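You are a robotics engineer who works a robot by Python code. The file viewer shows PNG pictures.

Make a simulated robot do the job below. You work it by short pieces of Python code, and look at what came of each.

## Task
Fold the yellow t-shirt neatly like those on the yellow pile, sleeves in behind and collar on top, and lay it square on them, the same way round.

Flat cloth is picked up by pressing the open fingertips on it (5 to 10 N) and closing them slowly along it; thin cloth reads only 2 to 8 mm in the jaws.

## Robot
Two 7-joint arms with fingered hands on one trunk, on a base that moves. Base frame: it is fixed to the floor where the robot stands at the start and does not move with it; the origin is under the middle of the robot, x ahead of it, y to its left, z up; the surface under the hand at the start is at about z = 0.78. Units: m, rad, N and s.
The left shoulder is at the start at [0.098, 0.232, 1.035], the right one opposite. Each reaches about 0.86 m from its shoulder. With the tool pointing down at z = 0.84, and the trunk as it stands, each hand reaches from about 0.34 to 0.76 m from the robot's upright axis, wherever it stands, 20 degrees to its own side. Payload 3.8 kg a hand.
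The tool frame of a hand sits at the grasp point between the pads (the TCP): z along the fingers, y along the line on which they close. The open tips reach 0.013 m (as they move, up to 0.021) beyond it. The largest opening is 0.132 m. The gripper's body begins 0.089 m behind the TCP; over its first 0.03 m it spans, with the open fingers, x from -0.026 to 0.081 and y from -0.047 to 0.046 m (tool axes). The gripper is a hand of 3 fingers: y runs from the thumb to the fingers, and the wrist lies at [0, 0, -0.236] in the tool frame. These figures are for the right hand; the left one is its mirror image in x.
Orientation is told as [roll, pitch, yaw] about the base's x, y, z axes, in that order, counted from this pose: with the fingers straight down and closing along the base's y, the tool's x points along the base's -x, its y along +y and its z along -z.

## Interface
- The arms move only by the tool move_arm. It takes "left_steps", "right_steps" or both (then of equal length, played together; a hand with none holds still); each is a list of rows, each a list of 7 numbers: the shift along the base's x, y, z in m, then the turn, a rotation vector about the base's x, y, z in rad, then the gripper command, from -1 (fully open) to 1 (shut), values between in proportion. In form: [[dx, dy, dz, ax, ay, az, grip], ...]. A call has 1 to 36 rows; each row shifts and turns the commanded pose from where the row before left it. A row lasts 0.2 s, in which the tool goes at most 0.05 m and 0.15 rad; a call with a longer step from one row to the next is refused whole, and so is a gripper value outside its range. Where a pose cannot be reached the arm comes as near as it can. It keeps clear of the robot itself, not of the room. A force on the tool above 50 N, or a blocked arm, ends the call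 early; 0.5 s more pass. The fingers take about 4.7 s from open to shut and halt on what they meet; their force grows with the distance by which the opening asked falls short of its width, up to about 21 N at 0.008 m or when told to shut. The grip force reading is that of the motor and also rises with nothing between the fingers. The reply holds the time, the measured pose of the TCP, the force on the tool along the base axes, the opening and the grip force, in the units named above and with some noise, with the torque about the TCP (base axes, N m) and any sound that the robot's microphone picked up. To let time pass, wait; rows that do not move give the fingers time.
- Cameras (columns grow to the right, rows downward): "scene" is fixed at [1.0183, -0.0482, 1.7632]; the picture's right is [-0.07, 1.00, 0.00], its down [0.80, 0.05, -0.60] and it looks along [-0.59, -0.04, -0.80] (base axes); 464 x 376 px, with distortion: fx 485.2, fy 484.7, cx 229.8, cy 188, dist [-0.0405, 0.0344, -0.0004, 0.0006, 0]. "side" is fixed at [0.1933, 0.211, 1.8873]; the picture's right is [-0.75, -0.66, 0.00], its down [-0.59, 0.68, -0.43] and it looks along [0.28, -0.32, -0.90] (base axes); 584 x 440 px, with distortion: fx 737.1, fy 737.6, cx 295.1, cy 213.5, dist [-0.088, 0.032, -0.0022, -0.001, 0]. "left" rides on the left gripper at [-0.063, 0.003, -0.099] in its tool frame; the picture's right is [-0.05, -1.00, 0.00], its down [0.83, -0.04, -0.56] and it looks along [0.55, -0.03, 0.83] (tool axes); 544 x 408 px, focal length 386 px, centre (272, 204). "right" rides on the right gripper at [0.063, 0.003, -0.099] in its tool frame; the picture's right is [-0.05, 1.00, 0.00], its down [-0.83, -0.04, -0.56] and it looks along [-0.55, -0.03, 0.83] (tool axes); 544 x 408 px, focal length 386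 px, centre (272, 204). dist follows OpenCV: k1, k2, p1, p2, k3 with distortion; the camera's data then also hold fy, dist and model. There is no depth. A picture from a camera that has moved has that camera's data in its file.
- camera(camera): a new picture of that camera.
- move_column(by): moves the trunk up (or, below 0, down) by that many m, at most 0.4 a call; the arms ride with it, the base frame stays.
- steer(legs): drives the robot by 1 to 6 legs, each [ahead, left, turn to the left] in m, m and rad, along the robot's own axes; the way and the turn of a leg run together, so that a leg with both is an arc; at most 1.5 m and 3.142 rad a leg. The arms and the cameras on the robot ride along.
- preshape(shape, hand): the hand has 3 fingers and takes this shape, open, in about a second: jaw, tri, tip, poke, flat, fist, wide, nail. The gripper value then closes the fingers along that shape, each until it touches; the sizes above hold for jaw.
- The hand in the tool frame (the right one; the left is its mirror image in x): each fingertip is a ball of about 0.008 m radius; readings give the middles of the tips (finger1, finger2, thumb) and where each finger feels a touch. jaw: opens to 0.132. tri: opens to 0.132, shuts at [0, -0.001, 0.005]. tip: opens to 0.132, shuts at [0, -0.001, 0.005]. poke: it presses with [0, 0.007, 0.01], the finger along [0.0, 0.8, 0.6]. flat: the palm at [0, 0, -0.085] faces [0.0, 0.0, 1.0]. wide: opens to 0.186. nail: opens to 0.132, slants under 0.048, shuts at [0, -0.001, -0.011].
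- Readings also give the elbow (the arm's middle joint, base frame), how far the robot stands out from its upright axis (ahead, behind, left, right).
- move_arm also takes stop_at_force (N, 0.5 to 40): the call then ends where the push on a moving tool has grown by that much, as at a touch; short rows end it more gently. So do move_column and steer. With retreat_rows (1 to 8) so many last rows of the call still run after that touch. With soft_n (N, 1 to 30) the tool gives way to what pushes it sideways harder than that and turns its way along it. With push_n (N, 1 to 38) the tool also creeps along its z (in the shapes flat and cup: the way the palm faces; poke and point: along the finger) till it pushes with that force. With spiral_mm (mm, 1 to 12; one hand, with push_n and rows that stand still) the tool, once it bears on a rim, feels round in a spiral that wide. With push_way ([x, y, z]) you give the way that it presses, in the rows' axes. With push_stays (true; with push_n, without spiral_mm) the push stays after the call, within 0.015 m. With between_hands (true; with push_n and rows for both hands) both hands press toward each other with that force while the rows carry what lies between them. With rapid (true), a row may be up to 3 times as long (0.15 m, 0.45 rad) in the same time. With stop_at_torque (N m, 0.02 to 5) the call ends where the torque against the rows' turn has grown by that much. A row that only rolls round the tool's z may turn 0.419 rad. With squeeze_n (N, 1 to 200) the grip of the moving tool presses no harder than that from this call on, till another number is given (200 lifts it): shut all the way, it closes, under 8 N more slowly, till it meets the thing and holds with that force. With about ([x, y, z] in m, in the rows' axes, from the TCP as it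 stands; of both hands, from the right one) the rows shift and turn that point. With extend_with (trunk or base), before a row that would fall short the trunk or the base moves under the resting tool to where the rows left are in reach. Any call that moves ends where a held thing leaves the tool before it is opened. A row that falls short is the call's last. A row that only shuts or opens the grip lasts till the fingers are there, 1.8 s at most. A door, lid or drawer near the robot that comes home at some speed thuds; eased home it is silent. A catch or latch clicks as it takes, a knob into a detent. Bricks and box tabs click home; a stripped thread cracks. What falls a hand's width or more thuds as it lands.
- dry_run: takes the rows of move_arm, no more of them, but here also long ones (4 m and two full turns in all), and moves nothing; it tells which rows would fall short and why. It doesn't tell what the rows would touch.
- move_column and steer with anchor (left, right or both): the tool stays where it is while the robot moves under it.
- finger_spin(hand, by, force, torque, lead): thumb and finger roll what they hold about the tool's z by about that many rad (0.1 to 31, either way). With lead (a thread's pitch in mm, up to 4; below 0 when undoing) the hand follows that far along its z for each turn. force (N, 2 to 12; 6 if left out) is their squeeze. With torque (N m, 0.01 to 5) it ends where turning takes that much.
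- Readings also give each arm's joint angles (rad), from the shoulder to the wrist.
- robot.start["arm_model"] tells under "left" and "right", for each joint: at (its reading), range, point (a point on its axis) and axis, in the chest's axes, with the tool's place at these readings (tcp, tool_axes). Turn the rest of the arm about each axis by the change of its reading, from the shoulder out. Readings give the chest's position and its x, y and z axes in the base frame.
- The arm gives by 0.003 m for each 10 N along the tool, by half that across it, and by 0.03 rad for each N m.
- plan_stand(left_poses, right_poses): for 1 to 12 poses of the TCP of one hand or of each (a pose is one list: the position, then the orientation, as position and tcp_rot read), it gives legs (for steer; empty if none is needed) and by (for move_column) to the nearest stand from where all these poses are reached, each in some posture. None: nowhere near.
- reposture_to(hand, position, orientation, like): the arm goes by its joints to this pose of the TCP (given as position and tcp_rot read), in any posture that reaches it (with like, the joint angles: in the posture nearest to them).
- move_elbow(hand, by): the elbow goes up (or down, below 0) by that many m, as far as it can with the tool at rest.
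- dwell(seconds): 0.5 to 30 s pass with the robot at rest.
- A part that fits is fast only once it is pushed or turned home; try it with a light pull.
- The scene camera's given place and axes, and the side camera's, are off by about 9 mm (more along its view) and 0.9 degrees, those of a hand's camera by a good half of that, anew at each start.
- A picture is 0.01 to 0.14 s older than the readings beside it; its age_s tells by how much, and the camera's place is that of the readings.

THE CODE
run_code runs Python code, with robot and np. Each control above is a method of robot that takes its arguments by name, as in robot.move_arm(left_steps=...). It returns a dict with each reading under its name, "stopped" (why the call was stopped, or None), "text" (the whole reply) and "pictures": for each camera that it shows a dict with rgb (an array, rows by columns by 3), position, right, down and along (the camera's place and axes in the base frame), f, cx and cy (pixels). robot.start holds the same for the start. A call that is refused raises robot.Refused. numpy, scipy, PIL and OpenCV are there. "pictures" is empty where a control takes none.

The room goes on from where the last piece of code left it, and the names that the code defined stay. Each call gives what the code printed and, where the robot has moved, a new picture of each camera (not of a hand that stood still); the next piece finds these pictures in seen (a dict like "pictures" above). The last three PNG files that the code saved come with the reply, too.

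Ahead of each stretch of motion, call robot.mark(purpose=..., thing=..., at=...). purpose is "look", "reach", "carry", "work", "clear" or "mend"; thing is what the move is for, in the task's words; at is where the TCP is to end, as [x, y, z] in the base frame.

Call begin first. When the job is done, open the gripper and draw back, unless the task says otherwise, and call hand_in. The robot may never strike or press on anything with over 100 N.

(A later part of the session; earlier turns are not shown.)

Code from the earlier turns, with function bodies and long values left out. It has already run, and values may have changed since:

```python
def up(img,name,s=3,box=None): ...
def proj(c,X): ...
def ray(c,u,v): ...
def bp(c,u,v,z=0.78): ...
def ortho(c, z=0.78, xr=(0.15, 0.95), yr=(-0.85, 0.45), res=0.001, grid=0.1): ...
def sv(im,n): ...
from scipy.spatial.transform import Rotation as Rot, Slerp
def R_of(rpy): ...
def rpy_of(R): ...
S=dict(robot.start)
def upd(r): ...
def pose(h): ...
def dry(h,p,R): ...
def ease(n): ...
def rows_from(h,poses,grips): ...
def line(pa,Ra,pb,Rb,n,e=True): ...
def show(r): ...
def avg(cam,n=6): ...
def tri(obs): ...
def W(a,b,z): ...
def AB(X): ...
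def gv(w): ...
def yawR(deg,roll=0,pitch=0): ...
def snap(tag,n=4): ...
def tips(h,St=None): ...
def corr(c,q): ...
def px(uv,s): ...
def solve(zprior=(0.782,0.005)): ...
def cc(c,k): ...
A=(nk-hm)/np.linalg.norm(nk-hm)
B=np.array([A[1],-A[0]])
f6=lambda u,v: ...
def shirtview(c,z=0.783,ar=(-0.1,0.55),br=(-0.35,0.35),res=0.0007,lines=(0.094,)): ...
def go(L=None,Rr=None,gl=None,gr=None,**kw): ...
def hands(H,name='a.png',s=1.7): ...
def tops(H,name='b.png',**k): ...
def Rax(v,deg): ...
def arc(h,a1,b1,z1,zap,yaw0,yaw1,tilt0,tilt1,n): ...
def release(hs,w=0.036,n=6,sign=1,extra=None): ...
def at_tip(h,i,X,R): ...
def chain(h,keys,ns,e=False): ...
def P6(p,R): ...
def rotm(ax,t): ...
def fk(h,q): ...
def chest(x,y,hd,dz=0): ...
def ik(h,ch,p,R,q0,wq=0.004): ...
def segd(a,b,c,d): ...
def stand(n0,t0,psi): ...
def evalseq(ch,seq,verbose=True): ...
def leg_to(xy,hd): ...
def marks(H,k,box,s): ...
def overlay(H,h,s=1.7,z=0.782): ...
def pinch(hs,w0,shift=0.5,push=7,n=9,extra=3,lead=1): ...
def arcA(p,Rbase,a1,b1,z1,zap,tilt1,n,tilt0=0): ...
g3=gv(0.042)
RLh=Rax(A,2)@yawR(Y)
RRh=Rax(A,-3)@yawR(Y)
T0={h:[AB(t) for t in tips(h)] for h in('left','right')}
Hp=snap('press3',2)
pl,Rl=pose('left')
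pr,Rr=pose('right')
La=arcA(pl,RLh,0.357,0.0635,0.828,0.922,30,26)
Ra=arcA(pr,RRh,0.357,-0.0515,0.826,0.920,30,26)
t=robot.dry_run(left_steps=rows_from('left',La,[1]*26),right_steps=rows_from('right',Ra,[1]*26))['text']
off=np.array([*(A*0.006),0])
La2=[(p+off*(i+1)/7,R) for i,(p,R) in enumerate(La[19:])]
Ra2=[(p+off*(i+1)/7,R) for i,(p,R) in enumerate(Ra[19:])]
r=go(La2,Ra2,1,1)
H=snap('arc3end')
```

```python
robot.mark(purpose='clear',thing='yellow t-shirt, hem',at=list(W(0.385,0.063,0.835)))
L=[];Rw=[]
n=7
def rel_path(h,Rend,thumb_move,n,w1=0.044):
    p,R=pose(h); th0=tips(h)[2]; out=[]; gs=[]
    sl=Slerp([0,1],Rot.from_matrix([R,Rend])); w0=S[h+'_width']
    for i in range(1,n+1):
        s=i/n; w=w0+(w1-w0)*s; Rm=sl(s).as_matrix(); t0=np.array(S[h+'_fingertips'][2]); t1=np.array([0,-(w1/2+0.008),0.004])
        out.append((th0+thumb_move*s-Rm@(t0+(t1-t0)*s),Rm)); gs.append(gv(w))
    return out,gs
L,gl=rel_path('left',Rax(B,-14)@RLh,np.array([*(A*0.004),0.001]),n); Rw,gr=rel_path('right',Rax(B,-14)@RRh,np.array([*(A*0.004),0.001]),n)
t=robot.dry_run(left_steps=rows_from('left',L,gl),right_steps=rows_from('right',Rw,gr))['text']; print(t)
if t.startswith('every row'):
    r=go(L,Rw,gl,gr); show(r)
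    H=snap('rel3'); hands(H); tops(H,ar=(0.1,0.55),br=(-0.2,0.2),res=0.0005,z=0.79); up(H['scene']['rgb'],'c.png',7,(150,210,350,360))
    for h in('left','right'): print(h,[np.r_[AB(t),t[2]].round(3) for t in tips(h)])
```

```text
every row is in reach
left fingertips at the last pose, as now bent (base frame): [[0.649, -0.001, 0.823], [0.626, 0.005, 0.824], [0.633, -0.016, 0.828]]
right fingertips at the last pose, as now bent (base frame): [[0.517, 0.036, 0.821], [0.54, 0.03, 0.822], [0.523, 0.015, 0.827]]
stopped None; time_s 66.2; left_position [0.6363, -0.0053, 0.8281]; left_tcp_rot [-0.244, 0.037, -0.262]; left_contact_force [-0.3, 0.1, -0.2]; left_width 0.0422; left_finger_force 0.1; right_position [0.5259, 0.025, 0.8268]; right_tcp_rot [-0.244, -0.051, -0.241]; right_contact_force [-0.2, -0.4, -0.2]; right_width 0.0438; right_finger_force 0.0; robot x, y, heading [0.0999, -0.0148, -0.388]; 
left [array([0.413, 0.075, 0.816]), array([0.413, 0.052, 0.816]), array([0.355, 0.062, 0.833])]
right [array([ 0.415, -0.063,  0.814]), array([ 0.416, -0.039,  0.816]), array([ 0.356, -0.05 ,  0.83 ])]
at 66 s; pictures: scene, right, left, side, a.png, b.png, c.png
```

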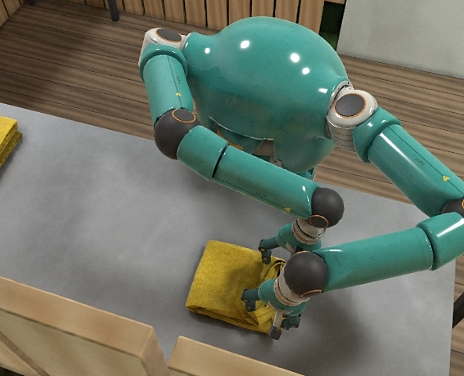

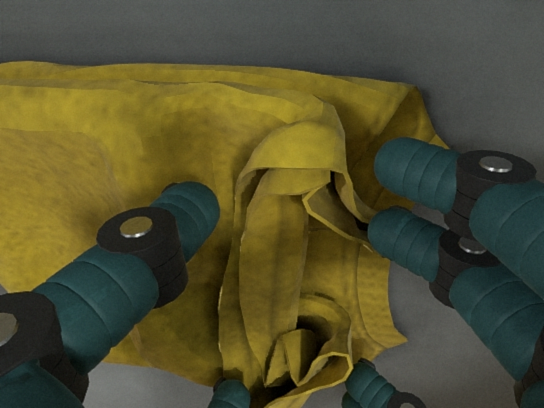

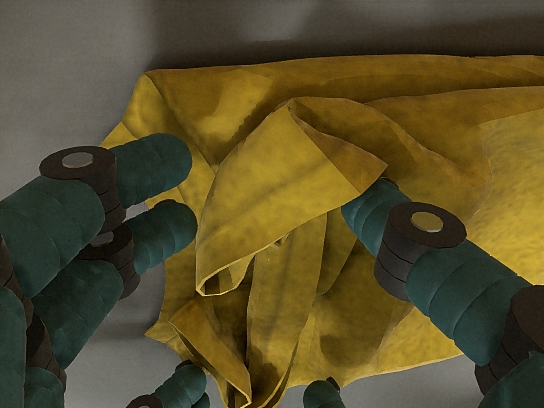

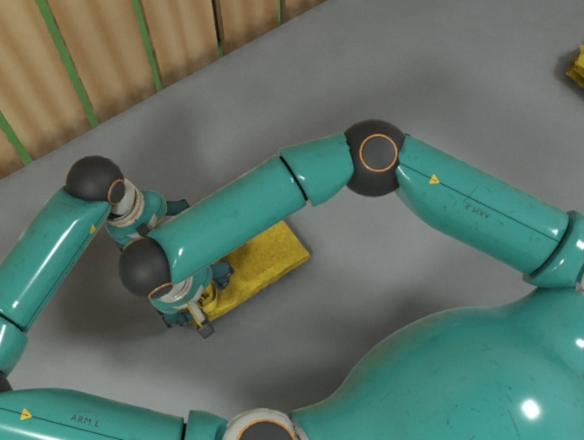

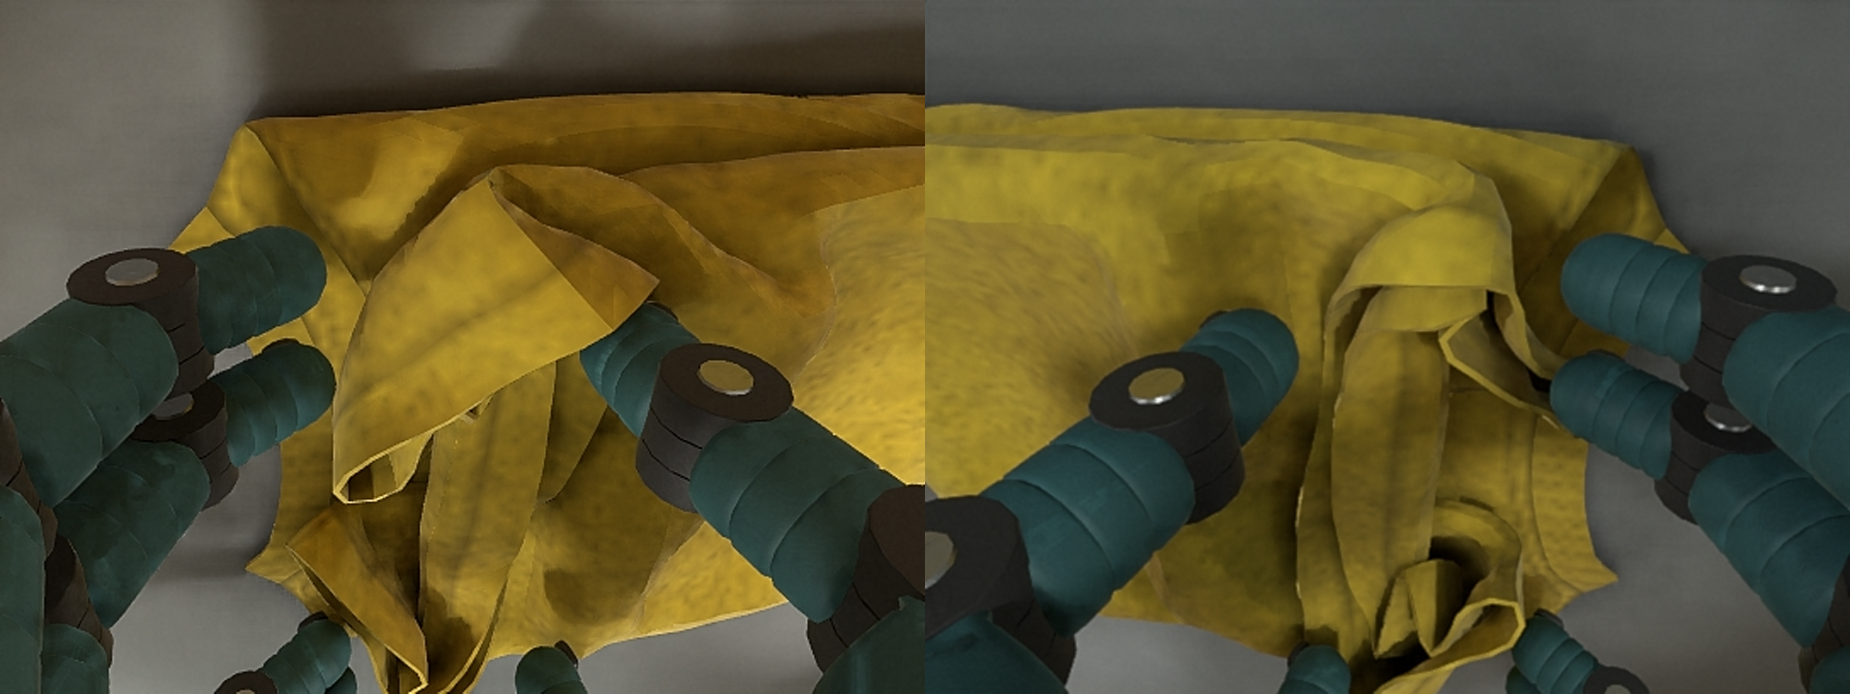

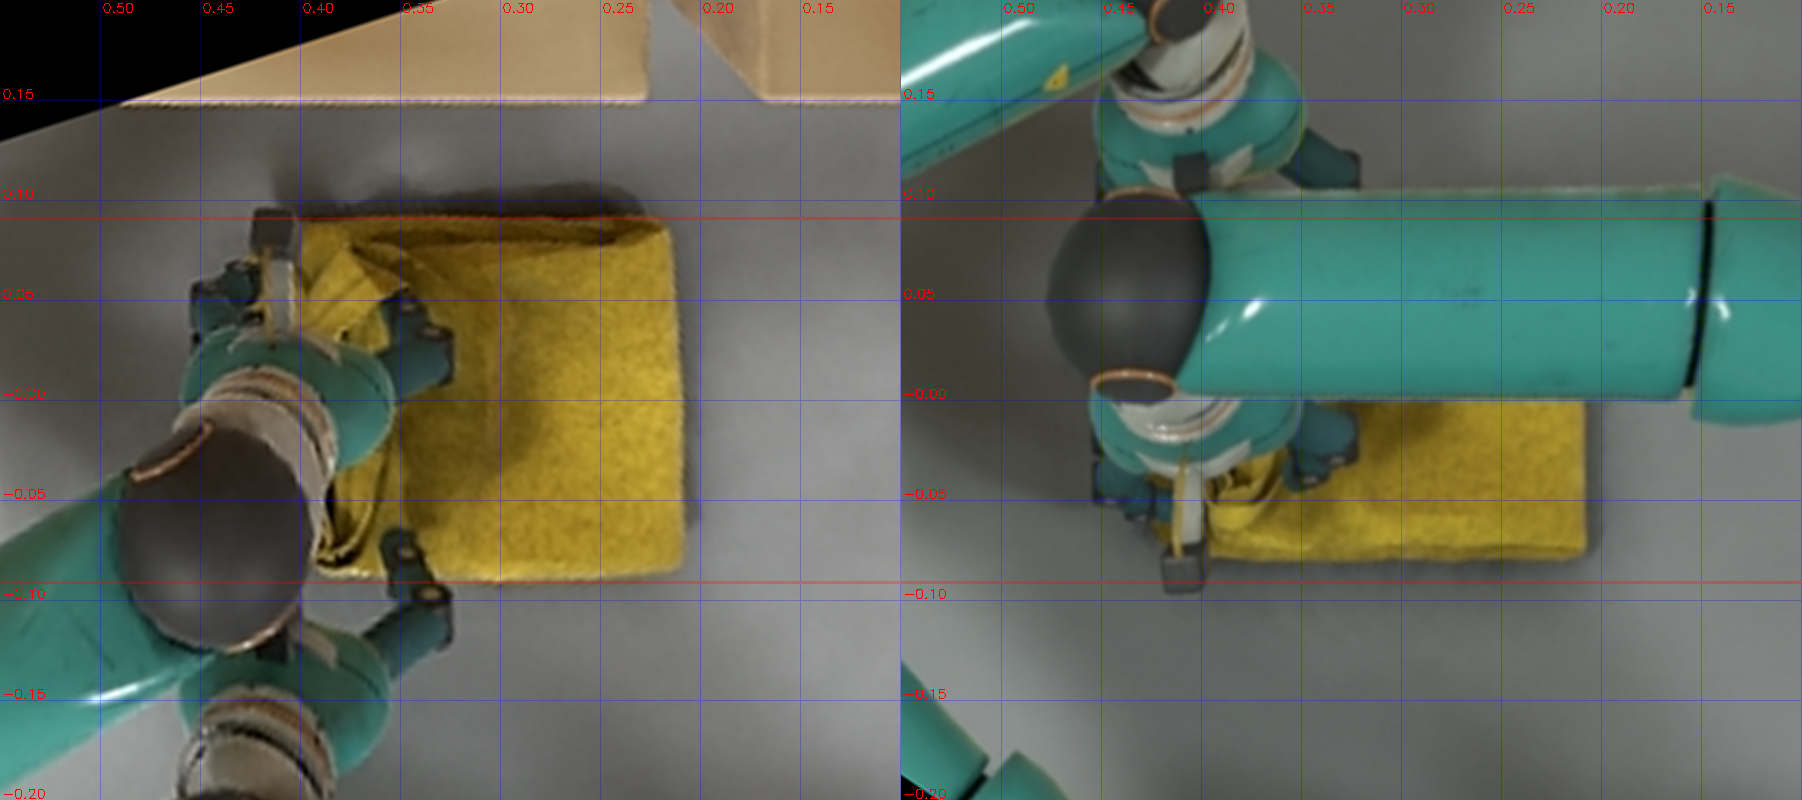

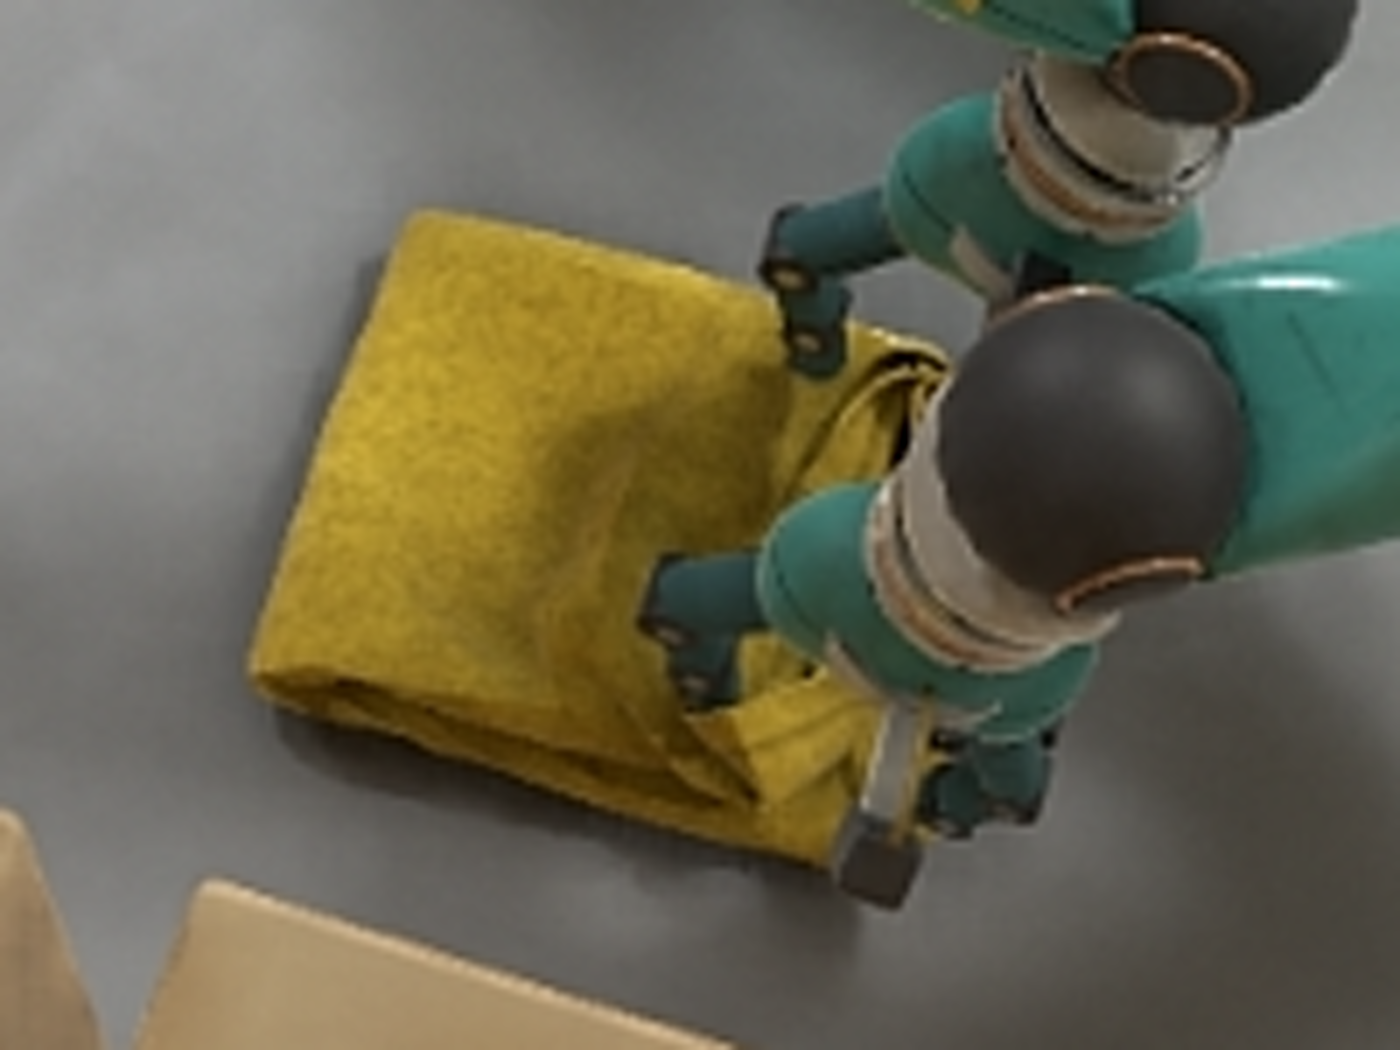

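```python
g4=gv(0.044)
RL1=Rax(B,2)@RLh; RR1=Rax(B,2)@RRh
L=chain('left',[at_tip('left',2,W(0.336,0.063,0.826),Rax(B,-8)@RLh),at_tip('left',2,W(0.338,0.064,0.815),RL1),at_tip('left',2,W(0.385,0.066,0.813),RL1),at_tip('left',2,W(0.432,0.069,0.809),RL1)],[3,3,5,6])
Rw=chain('right',[at_tip('right',2,W(0.346,-0.050,0.823),Rax(B,-8)@RRh),at_tip('right',2,W(0.346,-0.050,0.812),RR1),at_tip('right',2,W(0.388,-0.051,0.810),RR1),at_tip('right',2,W(0.432,-0.053,0.806),RR1)],[3,3,5,6])
t=robot.dry_run(left_steps=rows_from('left',L,[g4]*17),right_steps=rows_from('right',Rw,[g4]*17))['text']; print(t)
if t.startswith('every row'):
    robot.mark(purpose='work',thing='yellow t-shirt, smooth out the curled hem',at=list(L[-1][0]))
    r=go(L[:12],Rw[:12],g4,g4); show(r)
    H=snap('sweep3a'); hands(H); tops(H,ar=(0.1,0.55),br=(-0.2,0.2),res=0.0005,z=0.79); up(H['scene']['rgb'],'c.png',7,(150,210,350,360))
```

```text
every row is in reach
left fingertips at the last pose, as now bent (base frame): [[0.682, 0.093, 0.808], [0.658, 0.099, 0.808], [0.655, 0.038, 0.808]]
right fingertips at the last pose, as now bent (base frame): [[0.538, 0.131, 0.806], [0.562, 0.125, 0.807], [0.535, 0.069, 0.806]]
stopped None; time_s 69.0; left_position [0.6499, 0.0306, 0.816]; left_tcp_rot [0.031, 0.04, -0.253]; left_contact_force [-0.1, 0.2, 0.2]; left_width 0.0426; left_finger_force 0.0; right_position [0.5347, 0.0628, 0.8149]; right_tcp_rot [0.03, -0.057, -0.256]; right_contact_force [0.1, -0.3, 0.0]; right_width 0.0442; right_finger_force 0.2; robot x, y, heading [0.0999, -0.0148, -0.388];
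at 69 s; pictures: scene, right, left, side, a.png, b.png, c.png
```

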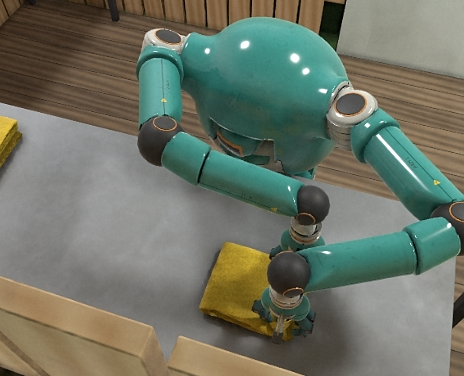

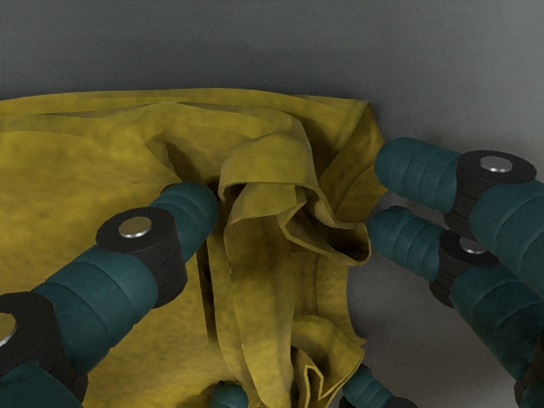

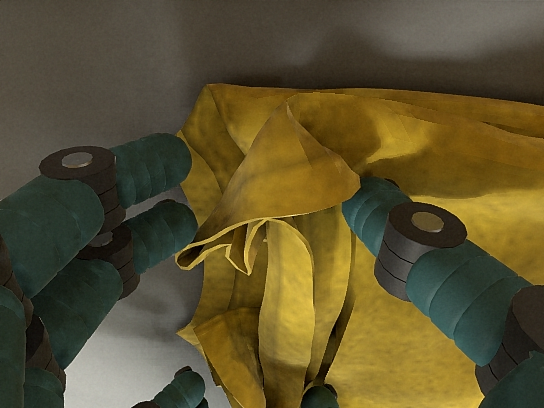

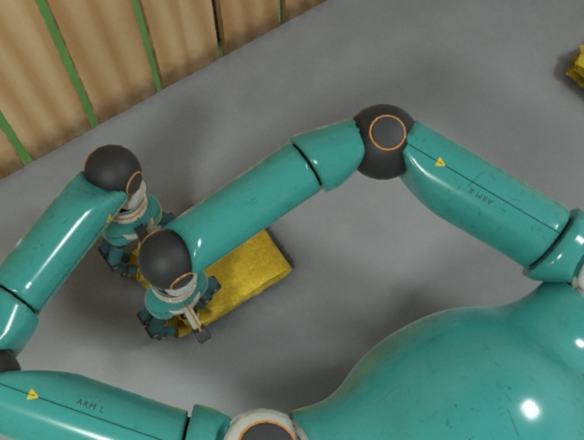

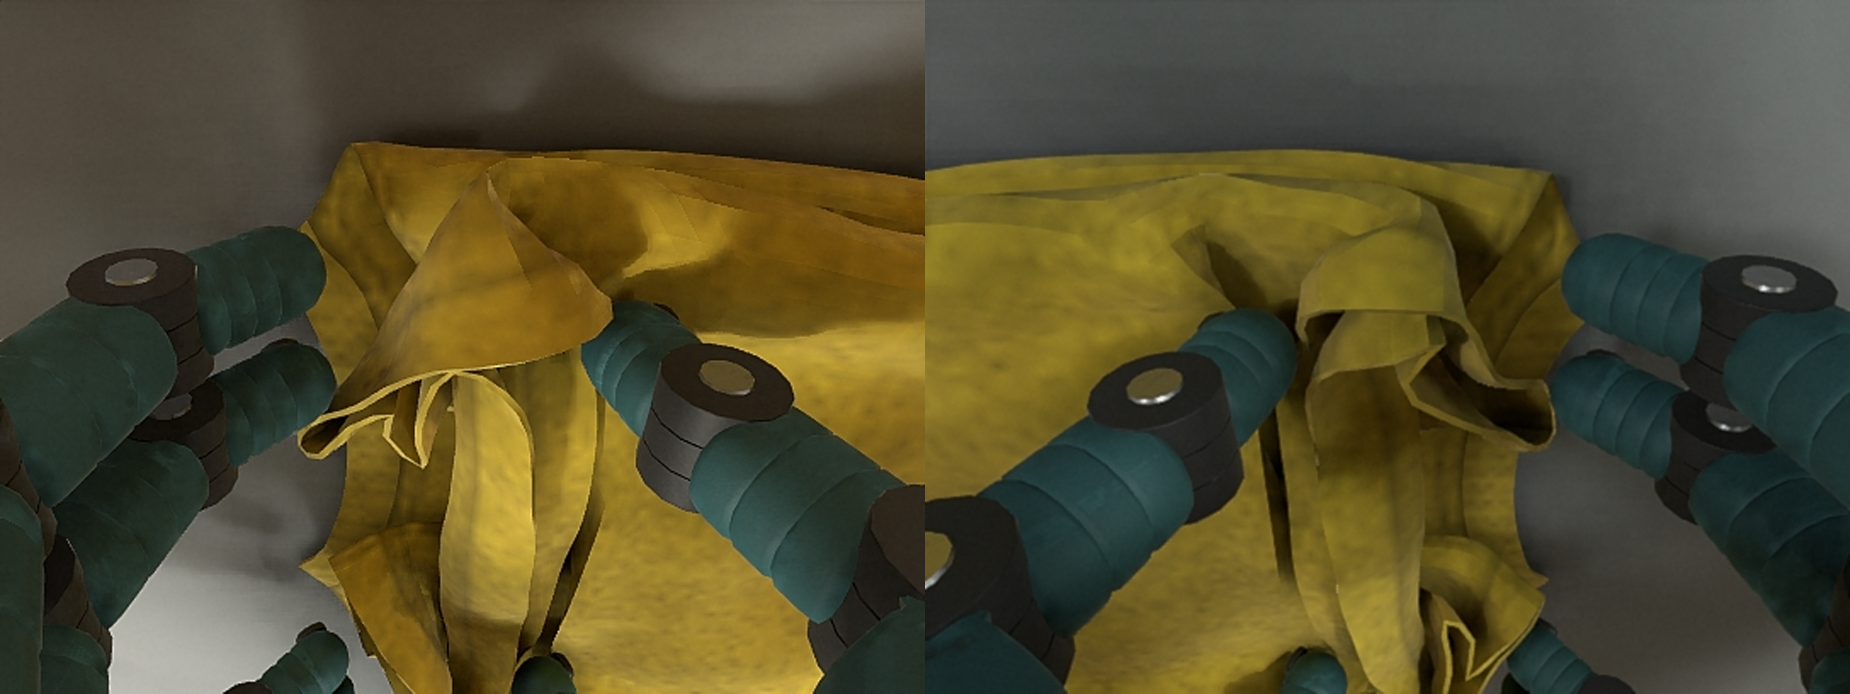

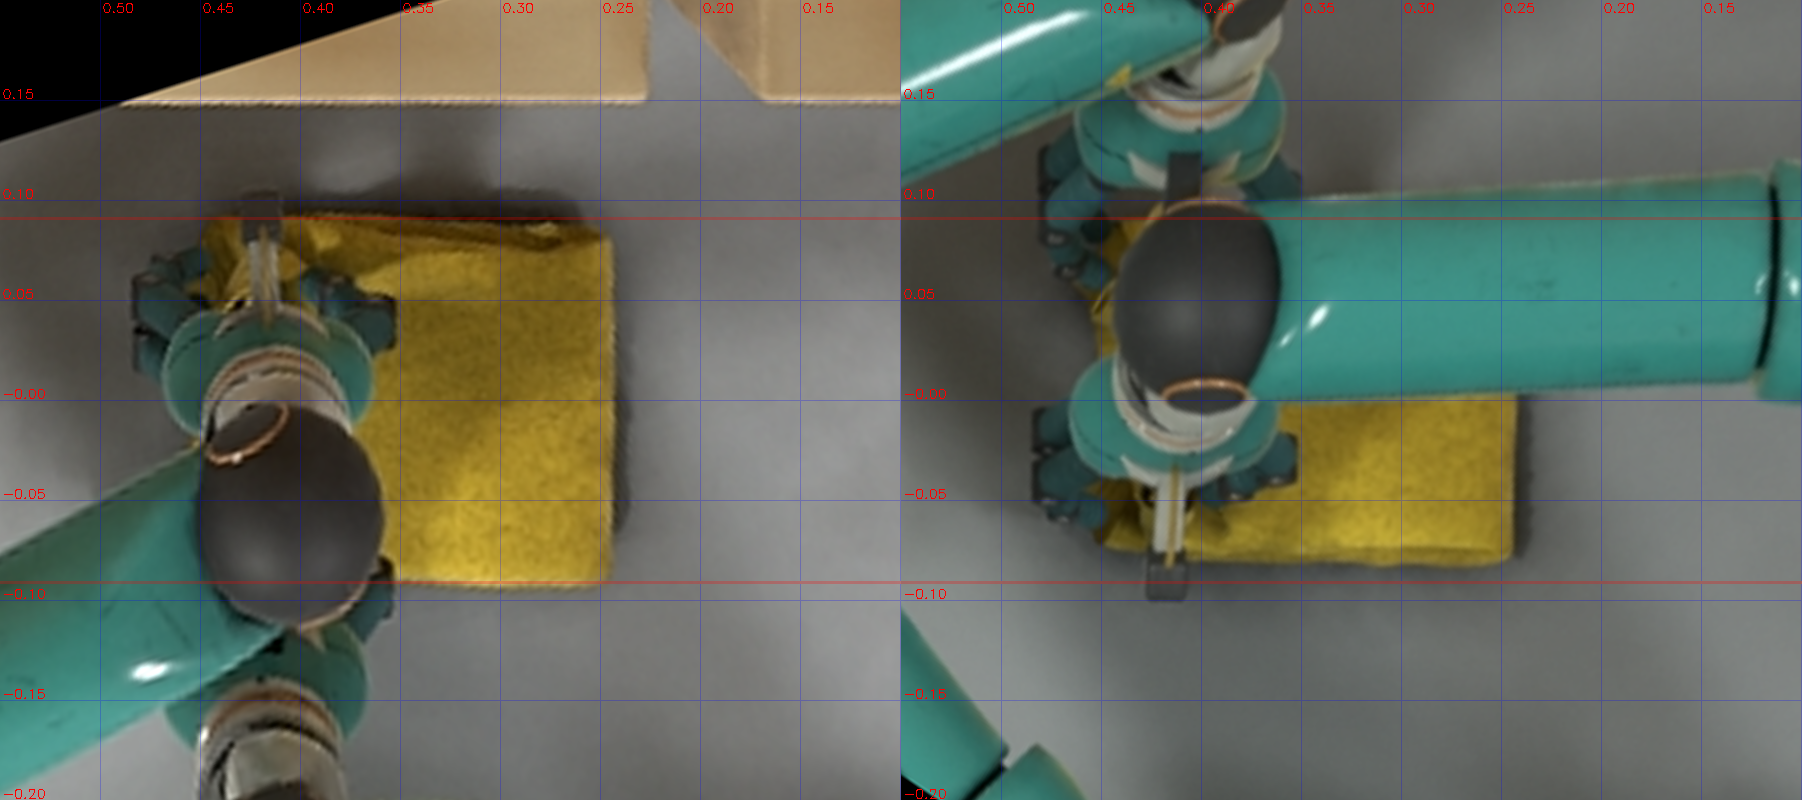

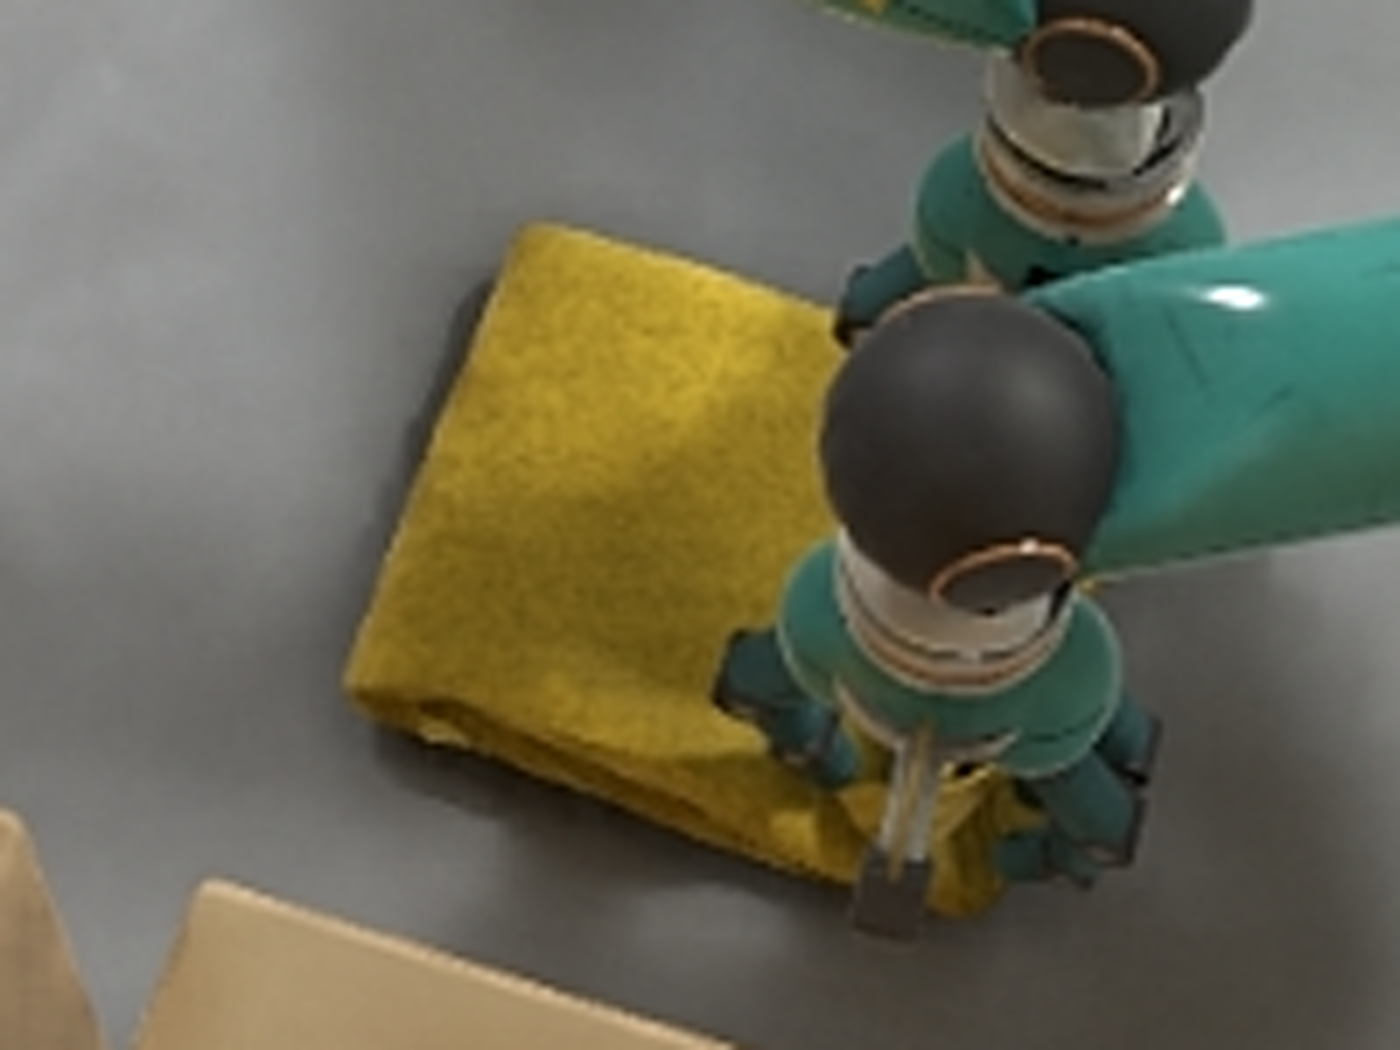

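```python
for h in('left','right'): print(h,[np.r_[AB(t),t[2]].round(3) for t in tips(h)])
RL2=Rax(B,10)@RLh; RR2=Rax(B,10)@RRh
L=chain('left',[at_tip('left',2,W(0.395,0.066,0.821),RL1),at_tip('left',2,W(0.425,0.066,0.822),RL2)],[2,5])
Rw=chain('right',[at_tip('right',2,W(0.397,-0.051,0.819),RR1),at_tip('right',2,W(0.427,-0.051,0.820),RR2)],[2,5])
t=robot.dry_run(left_steps=rows_from('left',L,[g4]*7),right_steps=rows_from('right',Rw,[g4]*7))['text']; print(t)
if t.startswith('every row'):
    robot.mark(purpose='work',thing='yellow t-shirt, smooth out the curled hem',at=list(L[-1][0]))
    r=go(L,Rw,g4,g4); show(r)
    H=snap('sweep3b'); hands(H); tops(H,ar=(0.15,0.6),br=(-0.2,0.2),res=0.0005,z=0.80); up(H['scene']['rgb'],'c.png',7,(150,210,350,360))
```

```text
left [array([0.454, 0.08 , 0.812]), array([0.453, 0.056, 0.811]), array([0.393, 0.066, 0.812])]
right [array([ 0.456, -0.064,  0.81 ]), array([ 0.457, -0.04 ,  0.812]), array([ 0.395, -0.051,  0.81 ])]
every row is in reach
left fingertips at the last pose, as now bent (base frame): [[0.677, 0.086, 0.83], [0.654, 0.091, 0.83], [0.65, 0.031, 0.821]]
right fingertips at the last pose, as now bent (base frame): [[0.539, 0.125, 0.829], [0.562, 0.119, 0.83], [0.536, 0.063, 0.82]]
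stopped None; time_s 71.0; left_position [0.658, 0.0593, 0.8299]; left_tcp_rot [0.173, 0.036, -0.247]; left_contact_force [0.3, 0.4, 0.4]; left_width 0.0426; left_finger_force 0.1; right_position [0.5426, 0.0918, 0.829]; right_tcp_rot [0.178, -0.047, -0.264]; right_contact_force [0.2, -0.3, -0.1]; right_width 0.0442; right_finger_force 0.0; robot x, y, heading [0.0999, -0.0148, -0.388];
at 71 s; pictures: scene, right, left, side, a.png, b.png, c.png
```

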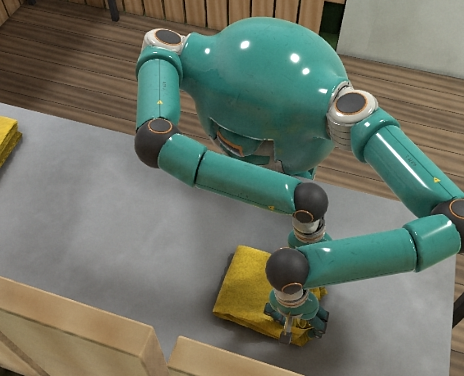

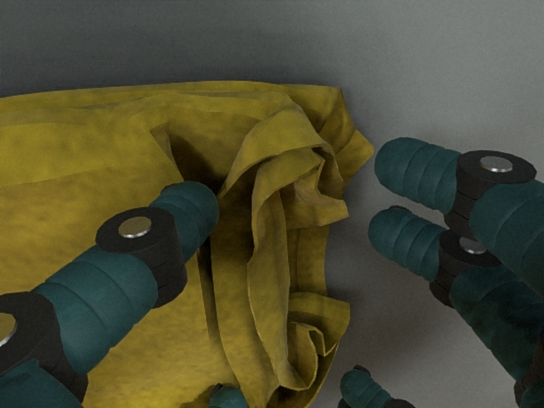

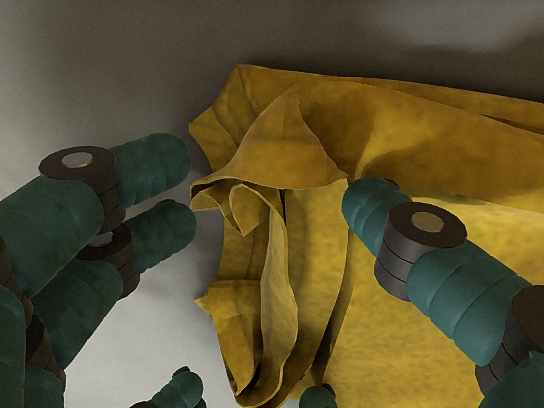

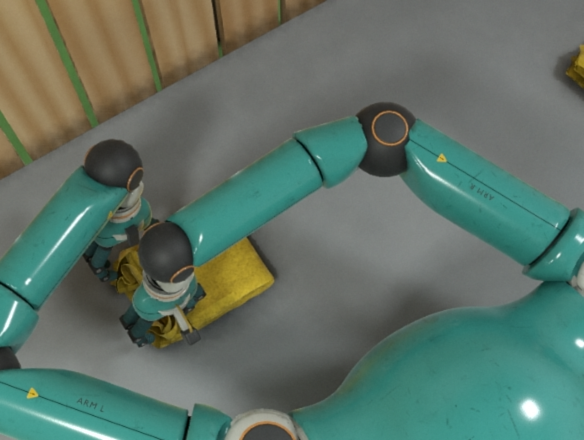

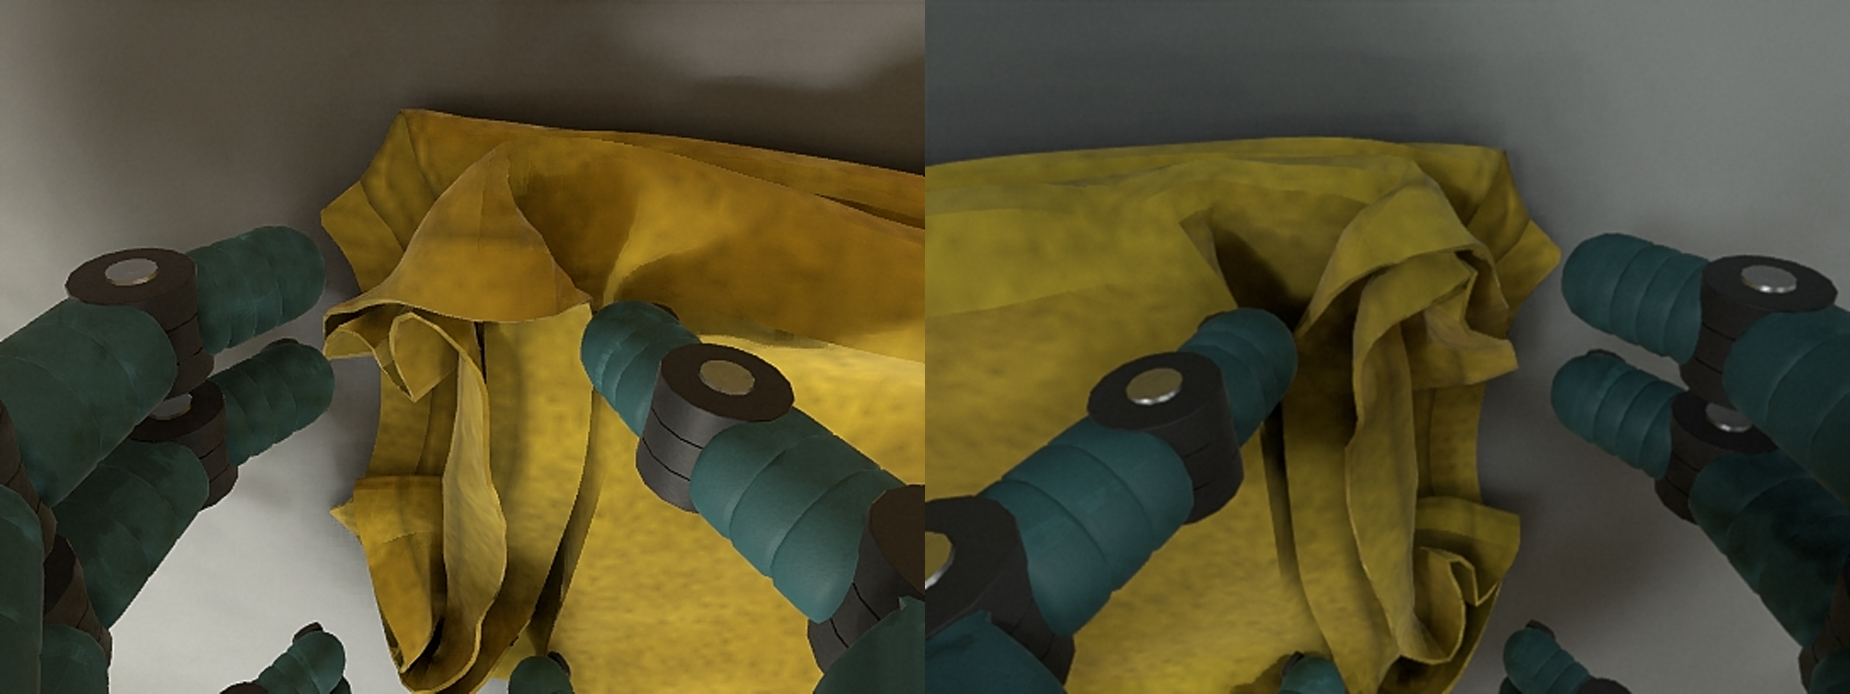

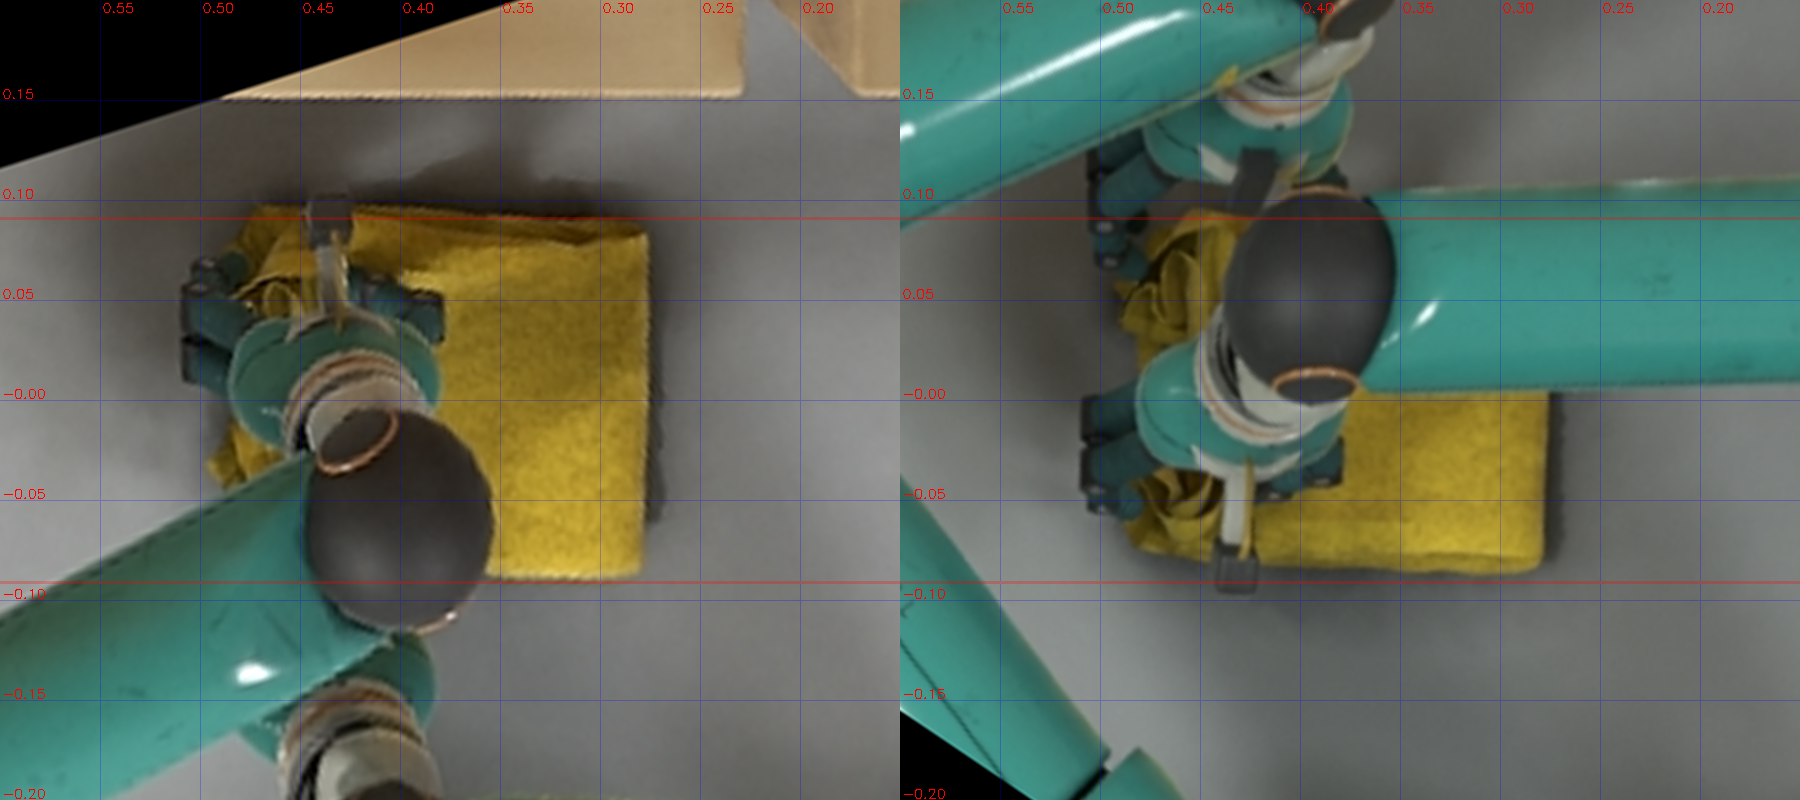

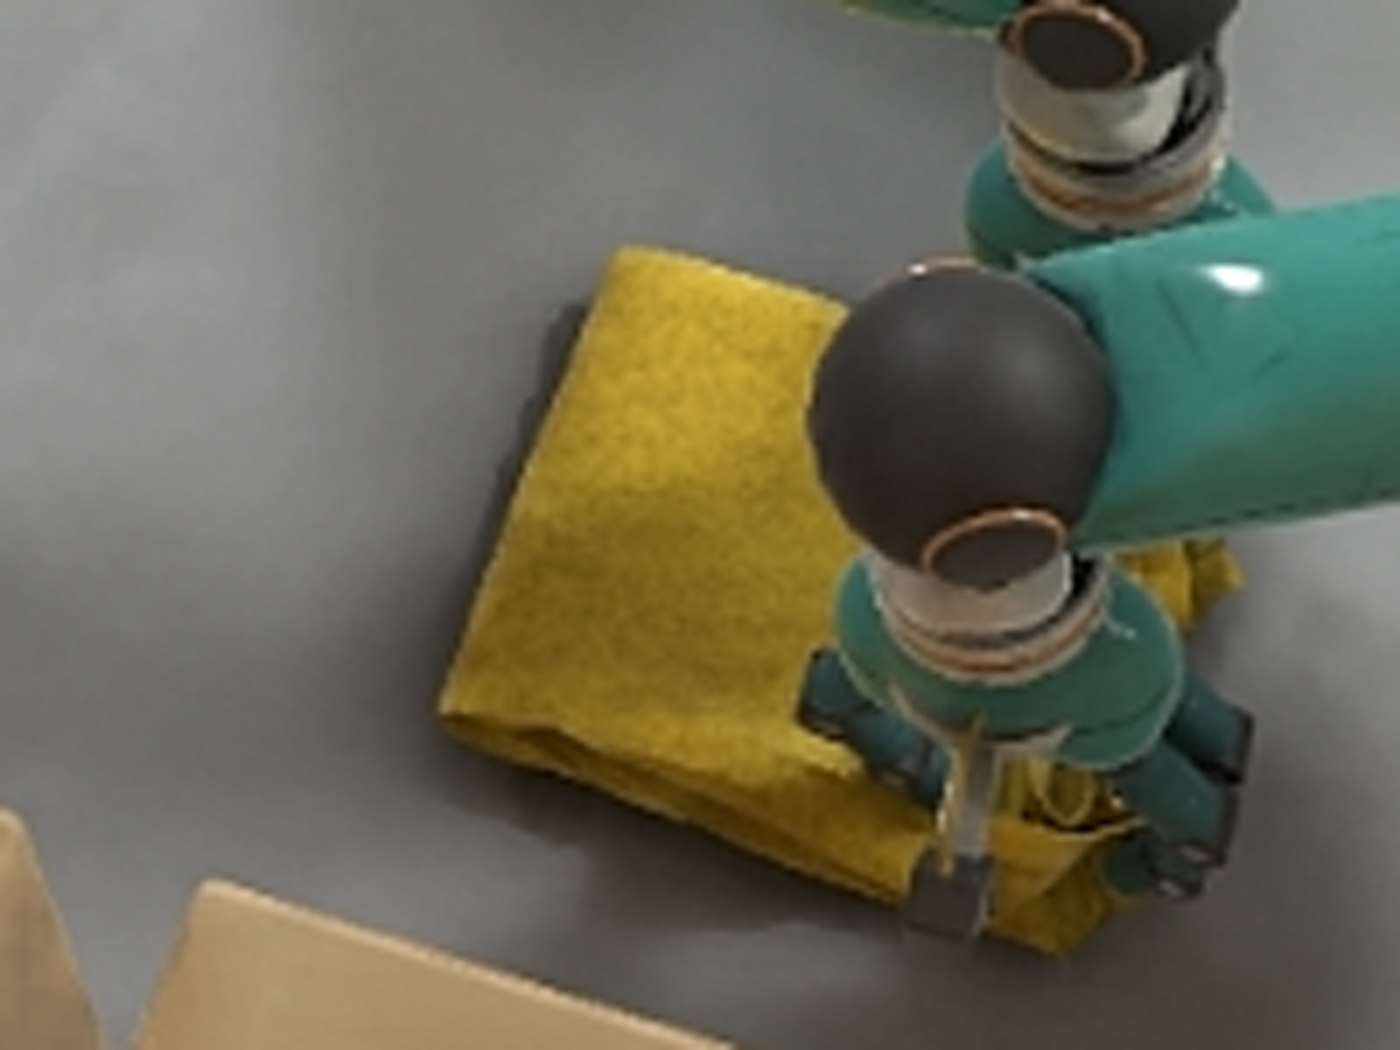

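```python
RL3=Rax(B,16)@RLh; RR3=Rax(B,16)@RRh
L=chain('left',[at_tip('left',2,W(0.432,0.066,0.833),RL2),at_tip('left',2,W(0.450,0.066,0.841),RL3)],[3,3])
Rw=chain('right',[at_tip('right',2,W(0.434,-0.051,0.830),RR2),at_tip('right',2,W(0.452,-0.051,0.837),RR3)],[3,3])
t=robot.dry_run(left_steps=rows_from('left',L,[g4]*6),right_steps=rows_from('right',Rw,[g4]*6))['text']; print(t)
if t.startswith('every row'):
    robot.mark(purpose='work',thing='yellow t-shirt, smooth out the curled hem',at=list(L[-1][0]))
    r=go(L,Rw,g4,g4); show(r)
    H=snap('sweep3c'); hands(H); tops(H,ar=(0.15,0.6),br=(-0.2,0.2),res=0.0005,z=0.80); up(H['scene']['rgb'],'c.png',7,(170,220,370,370))
```

```text
every row is in reach
left fingertips at the last pose, as now bent (base frame): [[0.683, 0.11, 0.856], [0.659, 0.116, 0.855], [0.656, 0.056, 0.84]]
right fingertips at the last pose, as now bent (base frame): [[0.545, 0.148, 0.853], [0.568, 0.142, 0.854], [0.542, 0.088, 0.837]]
stopped None; time_s 72.8; left_position [0.6638, 0.0843, 0.8523]; left_tcp_rot [0.281, 0.032, -0.249]; left_contact_force [-0.1, 0.2, 0.1]; left_width 0.0426; left_finger_force 0.0; right_position [0.5493, 0.1154, 0.85]; right_tcp_rot [0.277, -0.054, -0.269]; right_contact_force [0.3, 0.0, -0.1]; right_width 0.0442; right_finger_force 0.1; robot x, y, heading [0.0999, -0.0148, -0.388];
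at 73 s; pictures: scene, right, left, side, a.png, b.png, c.png
```

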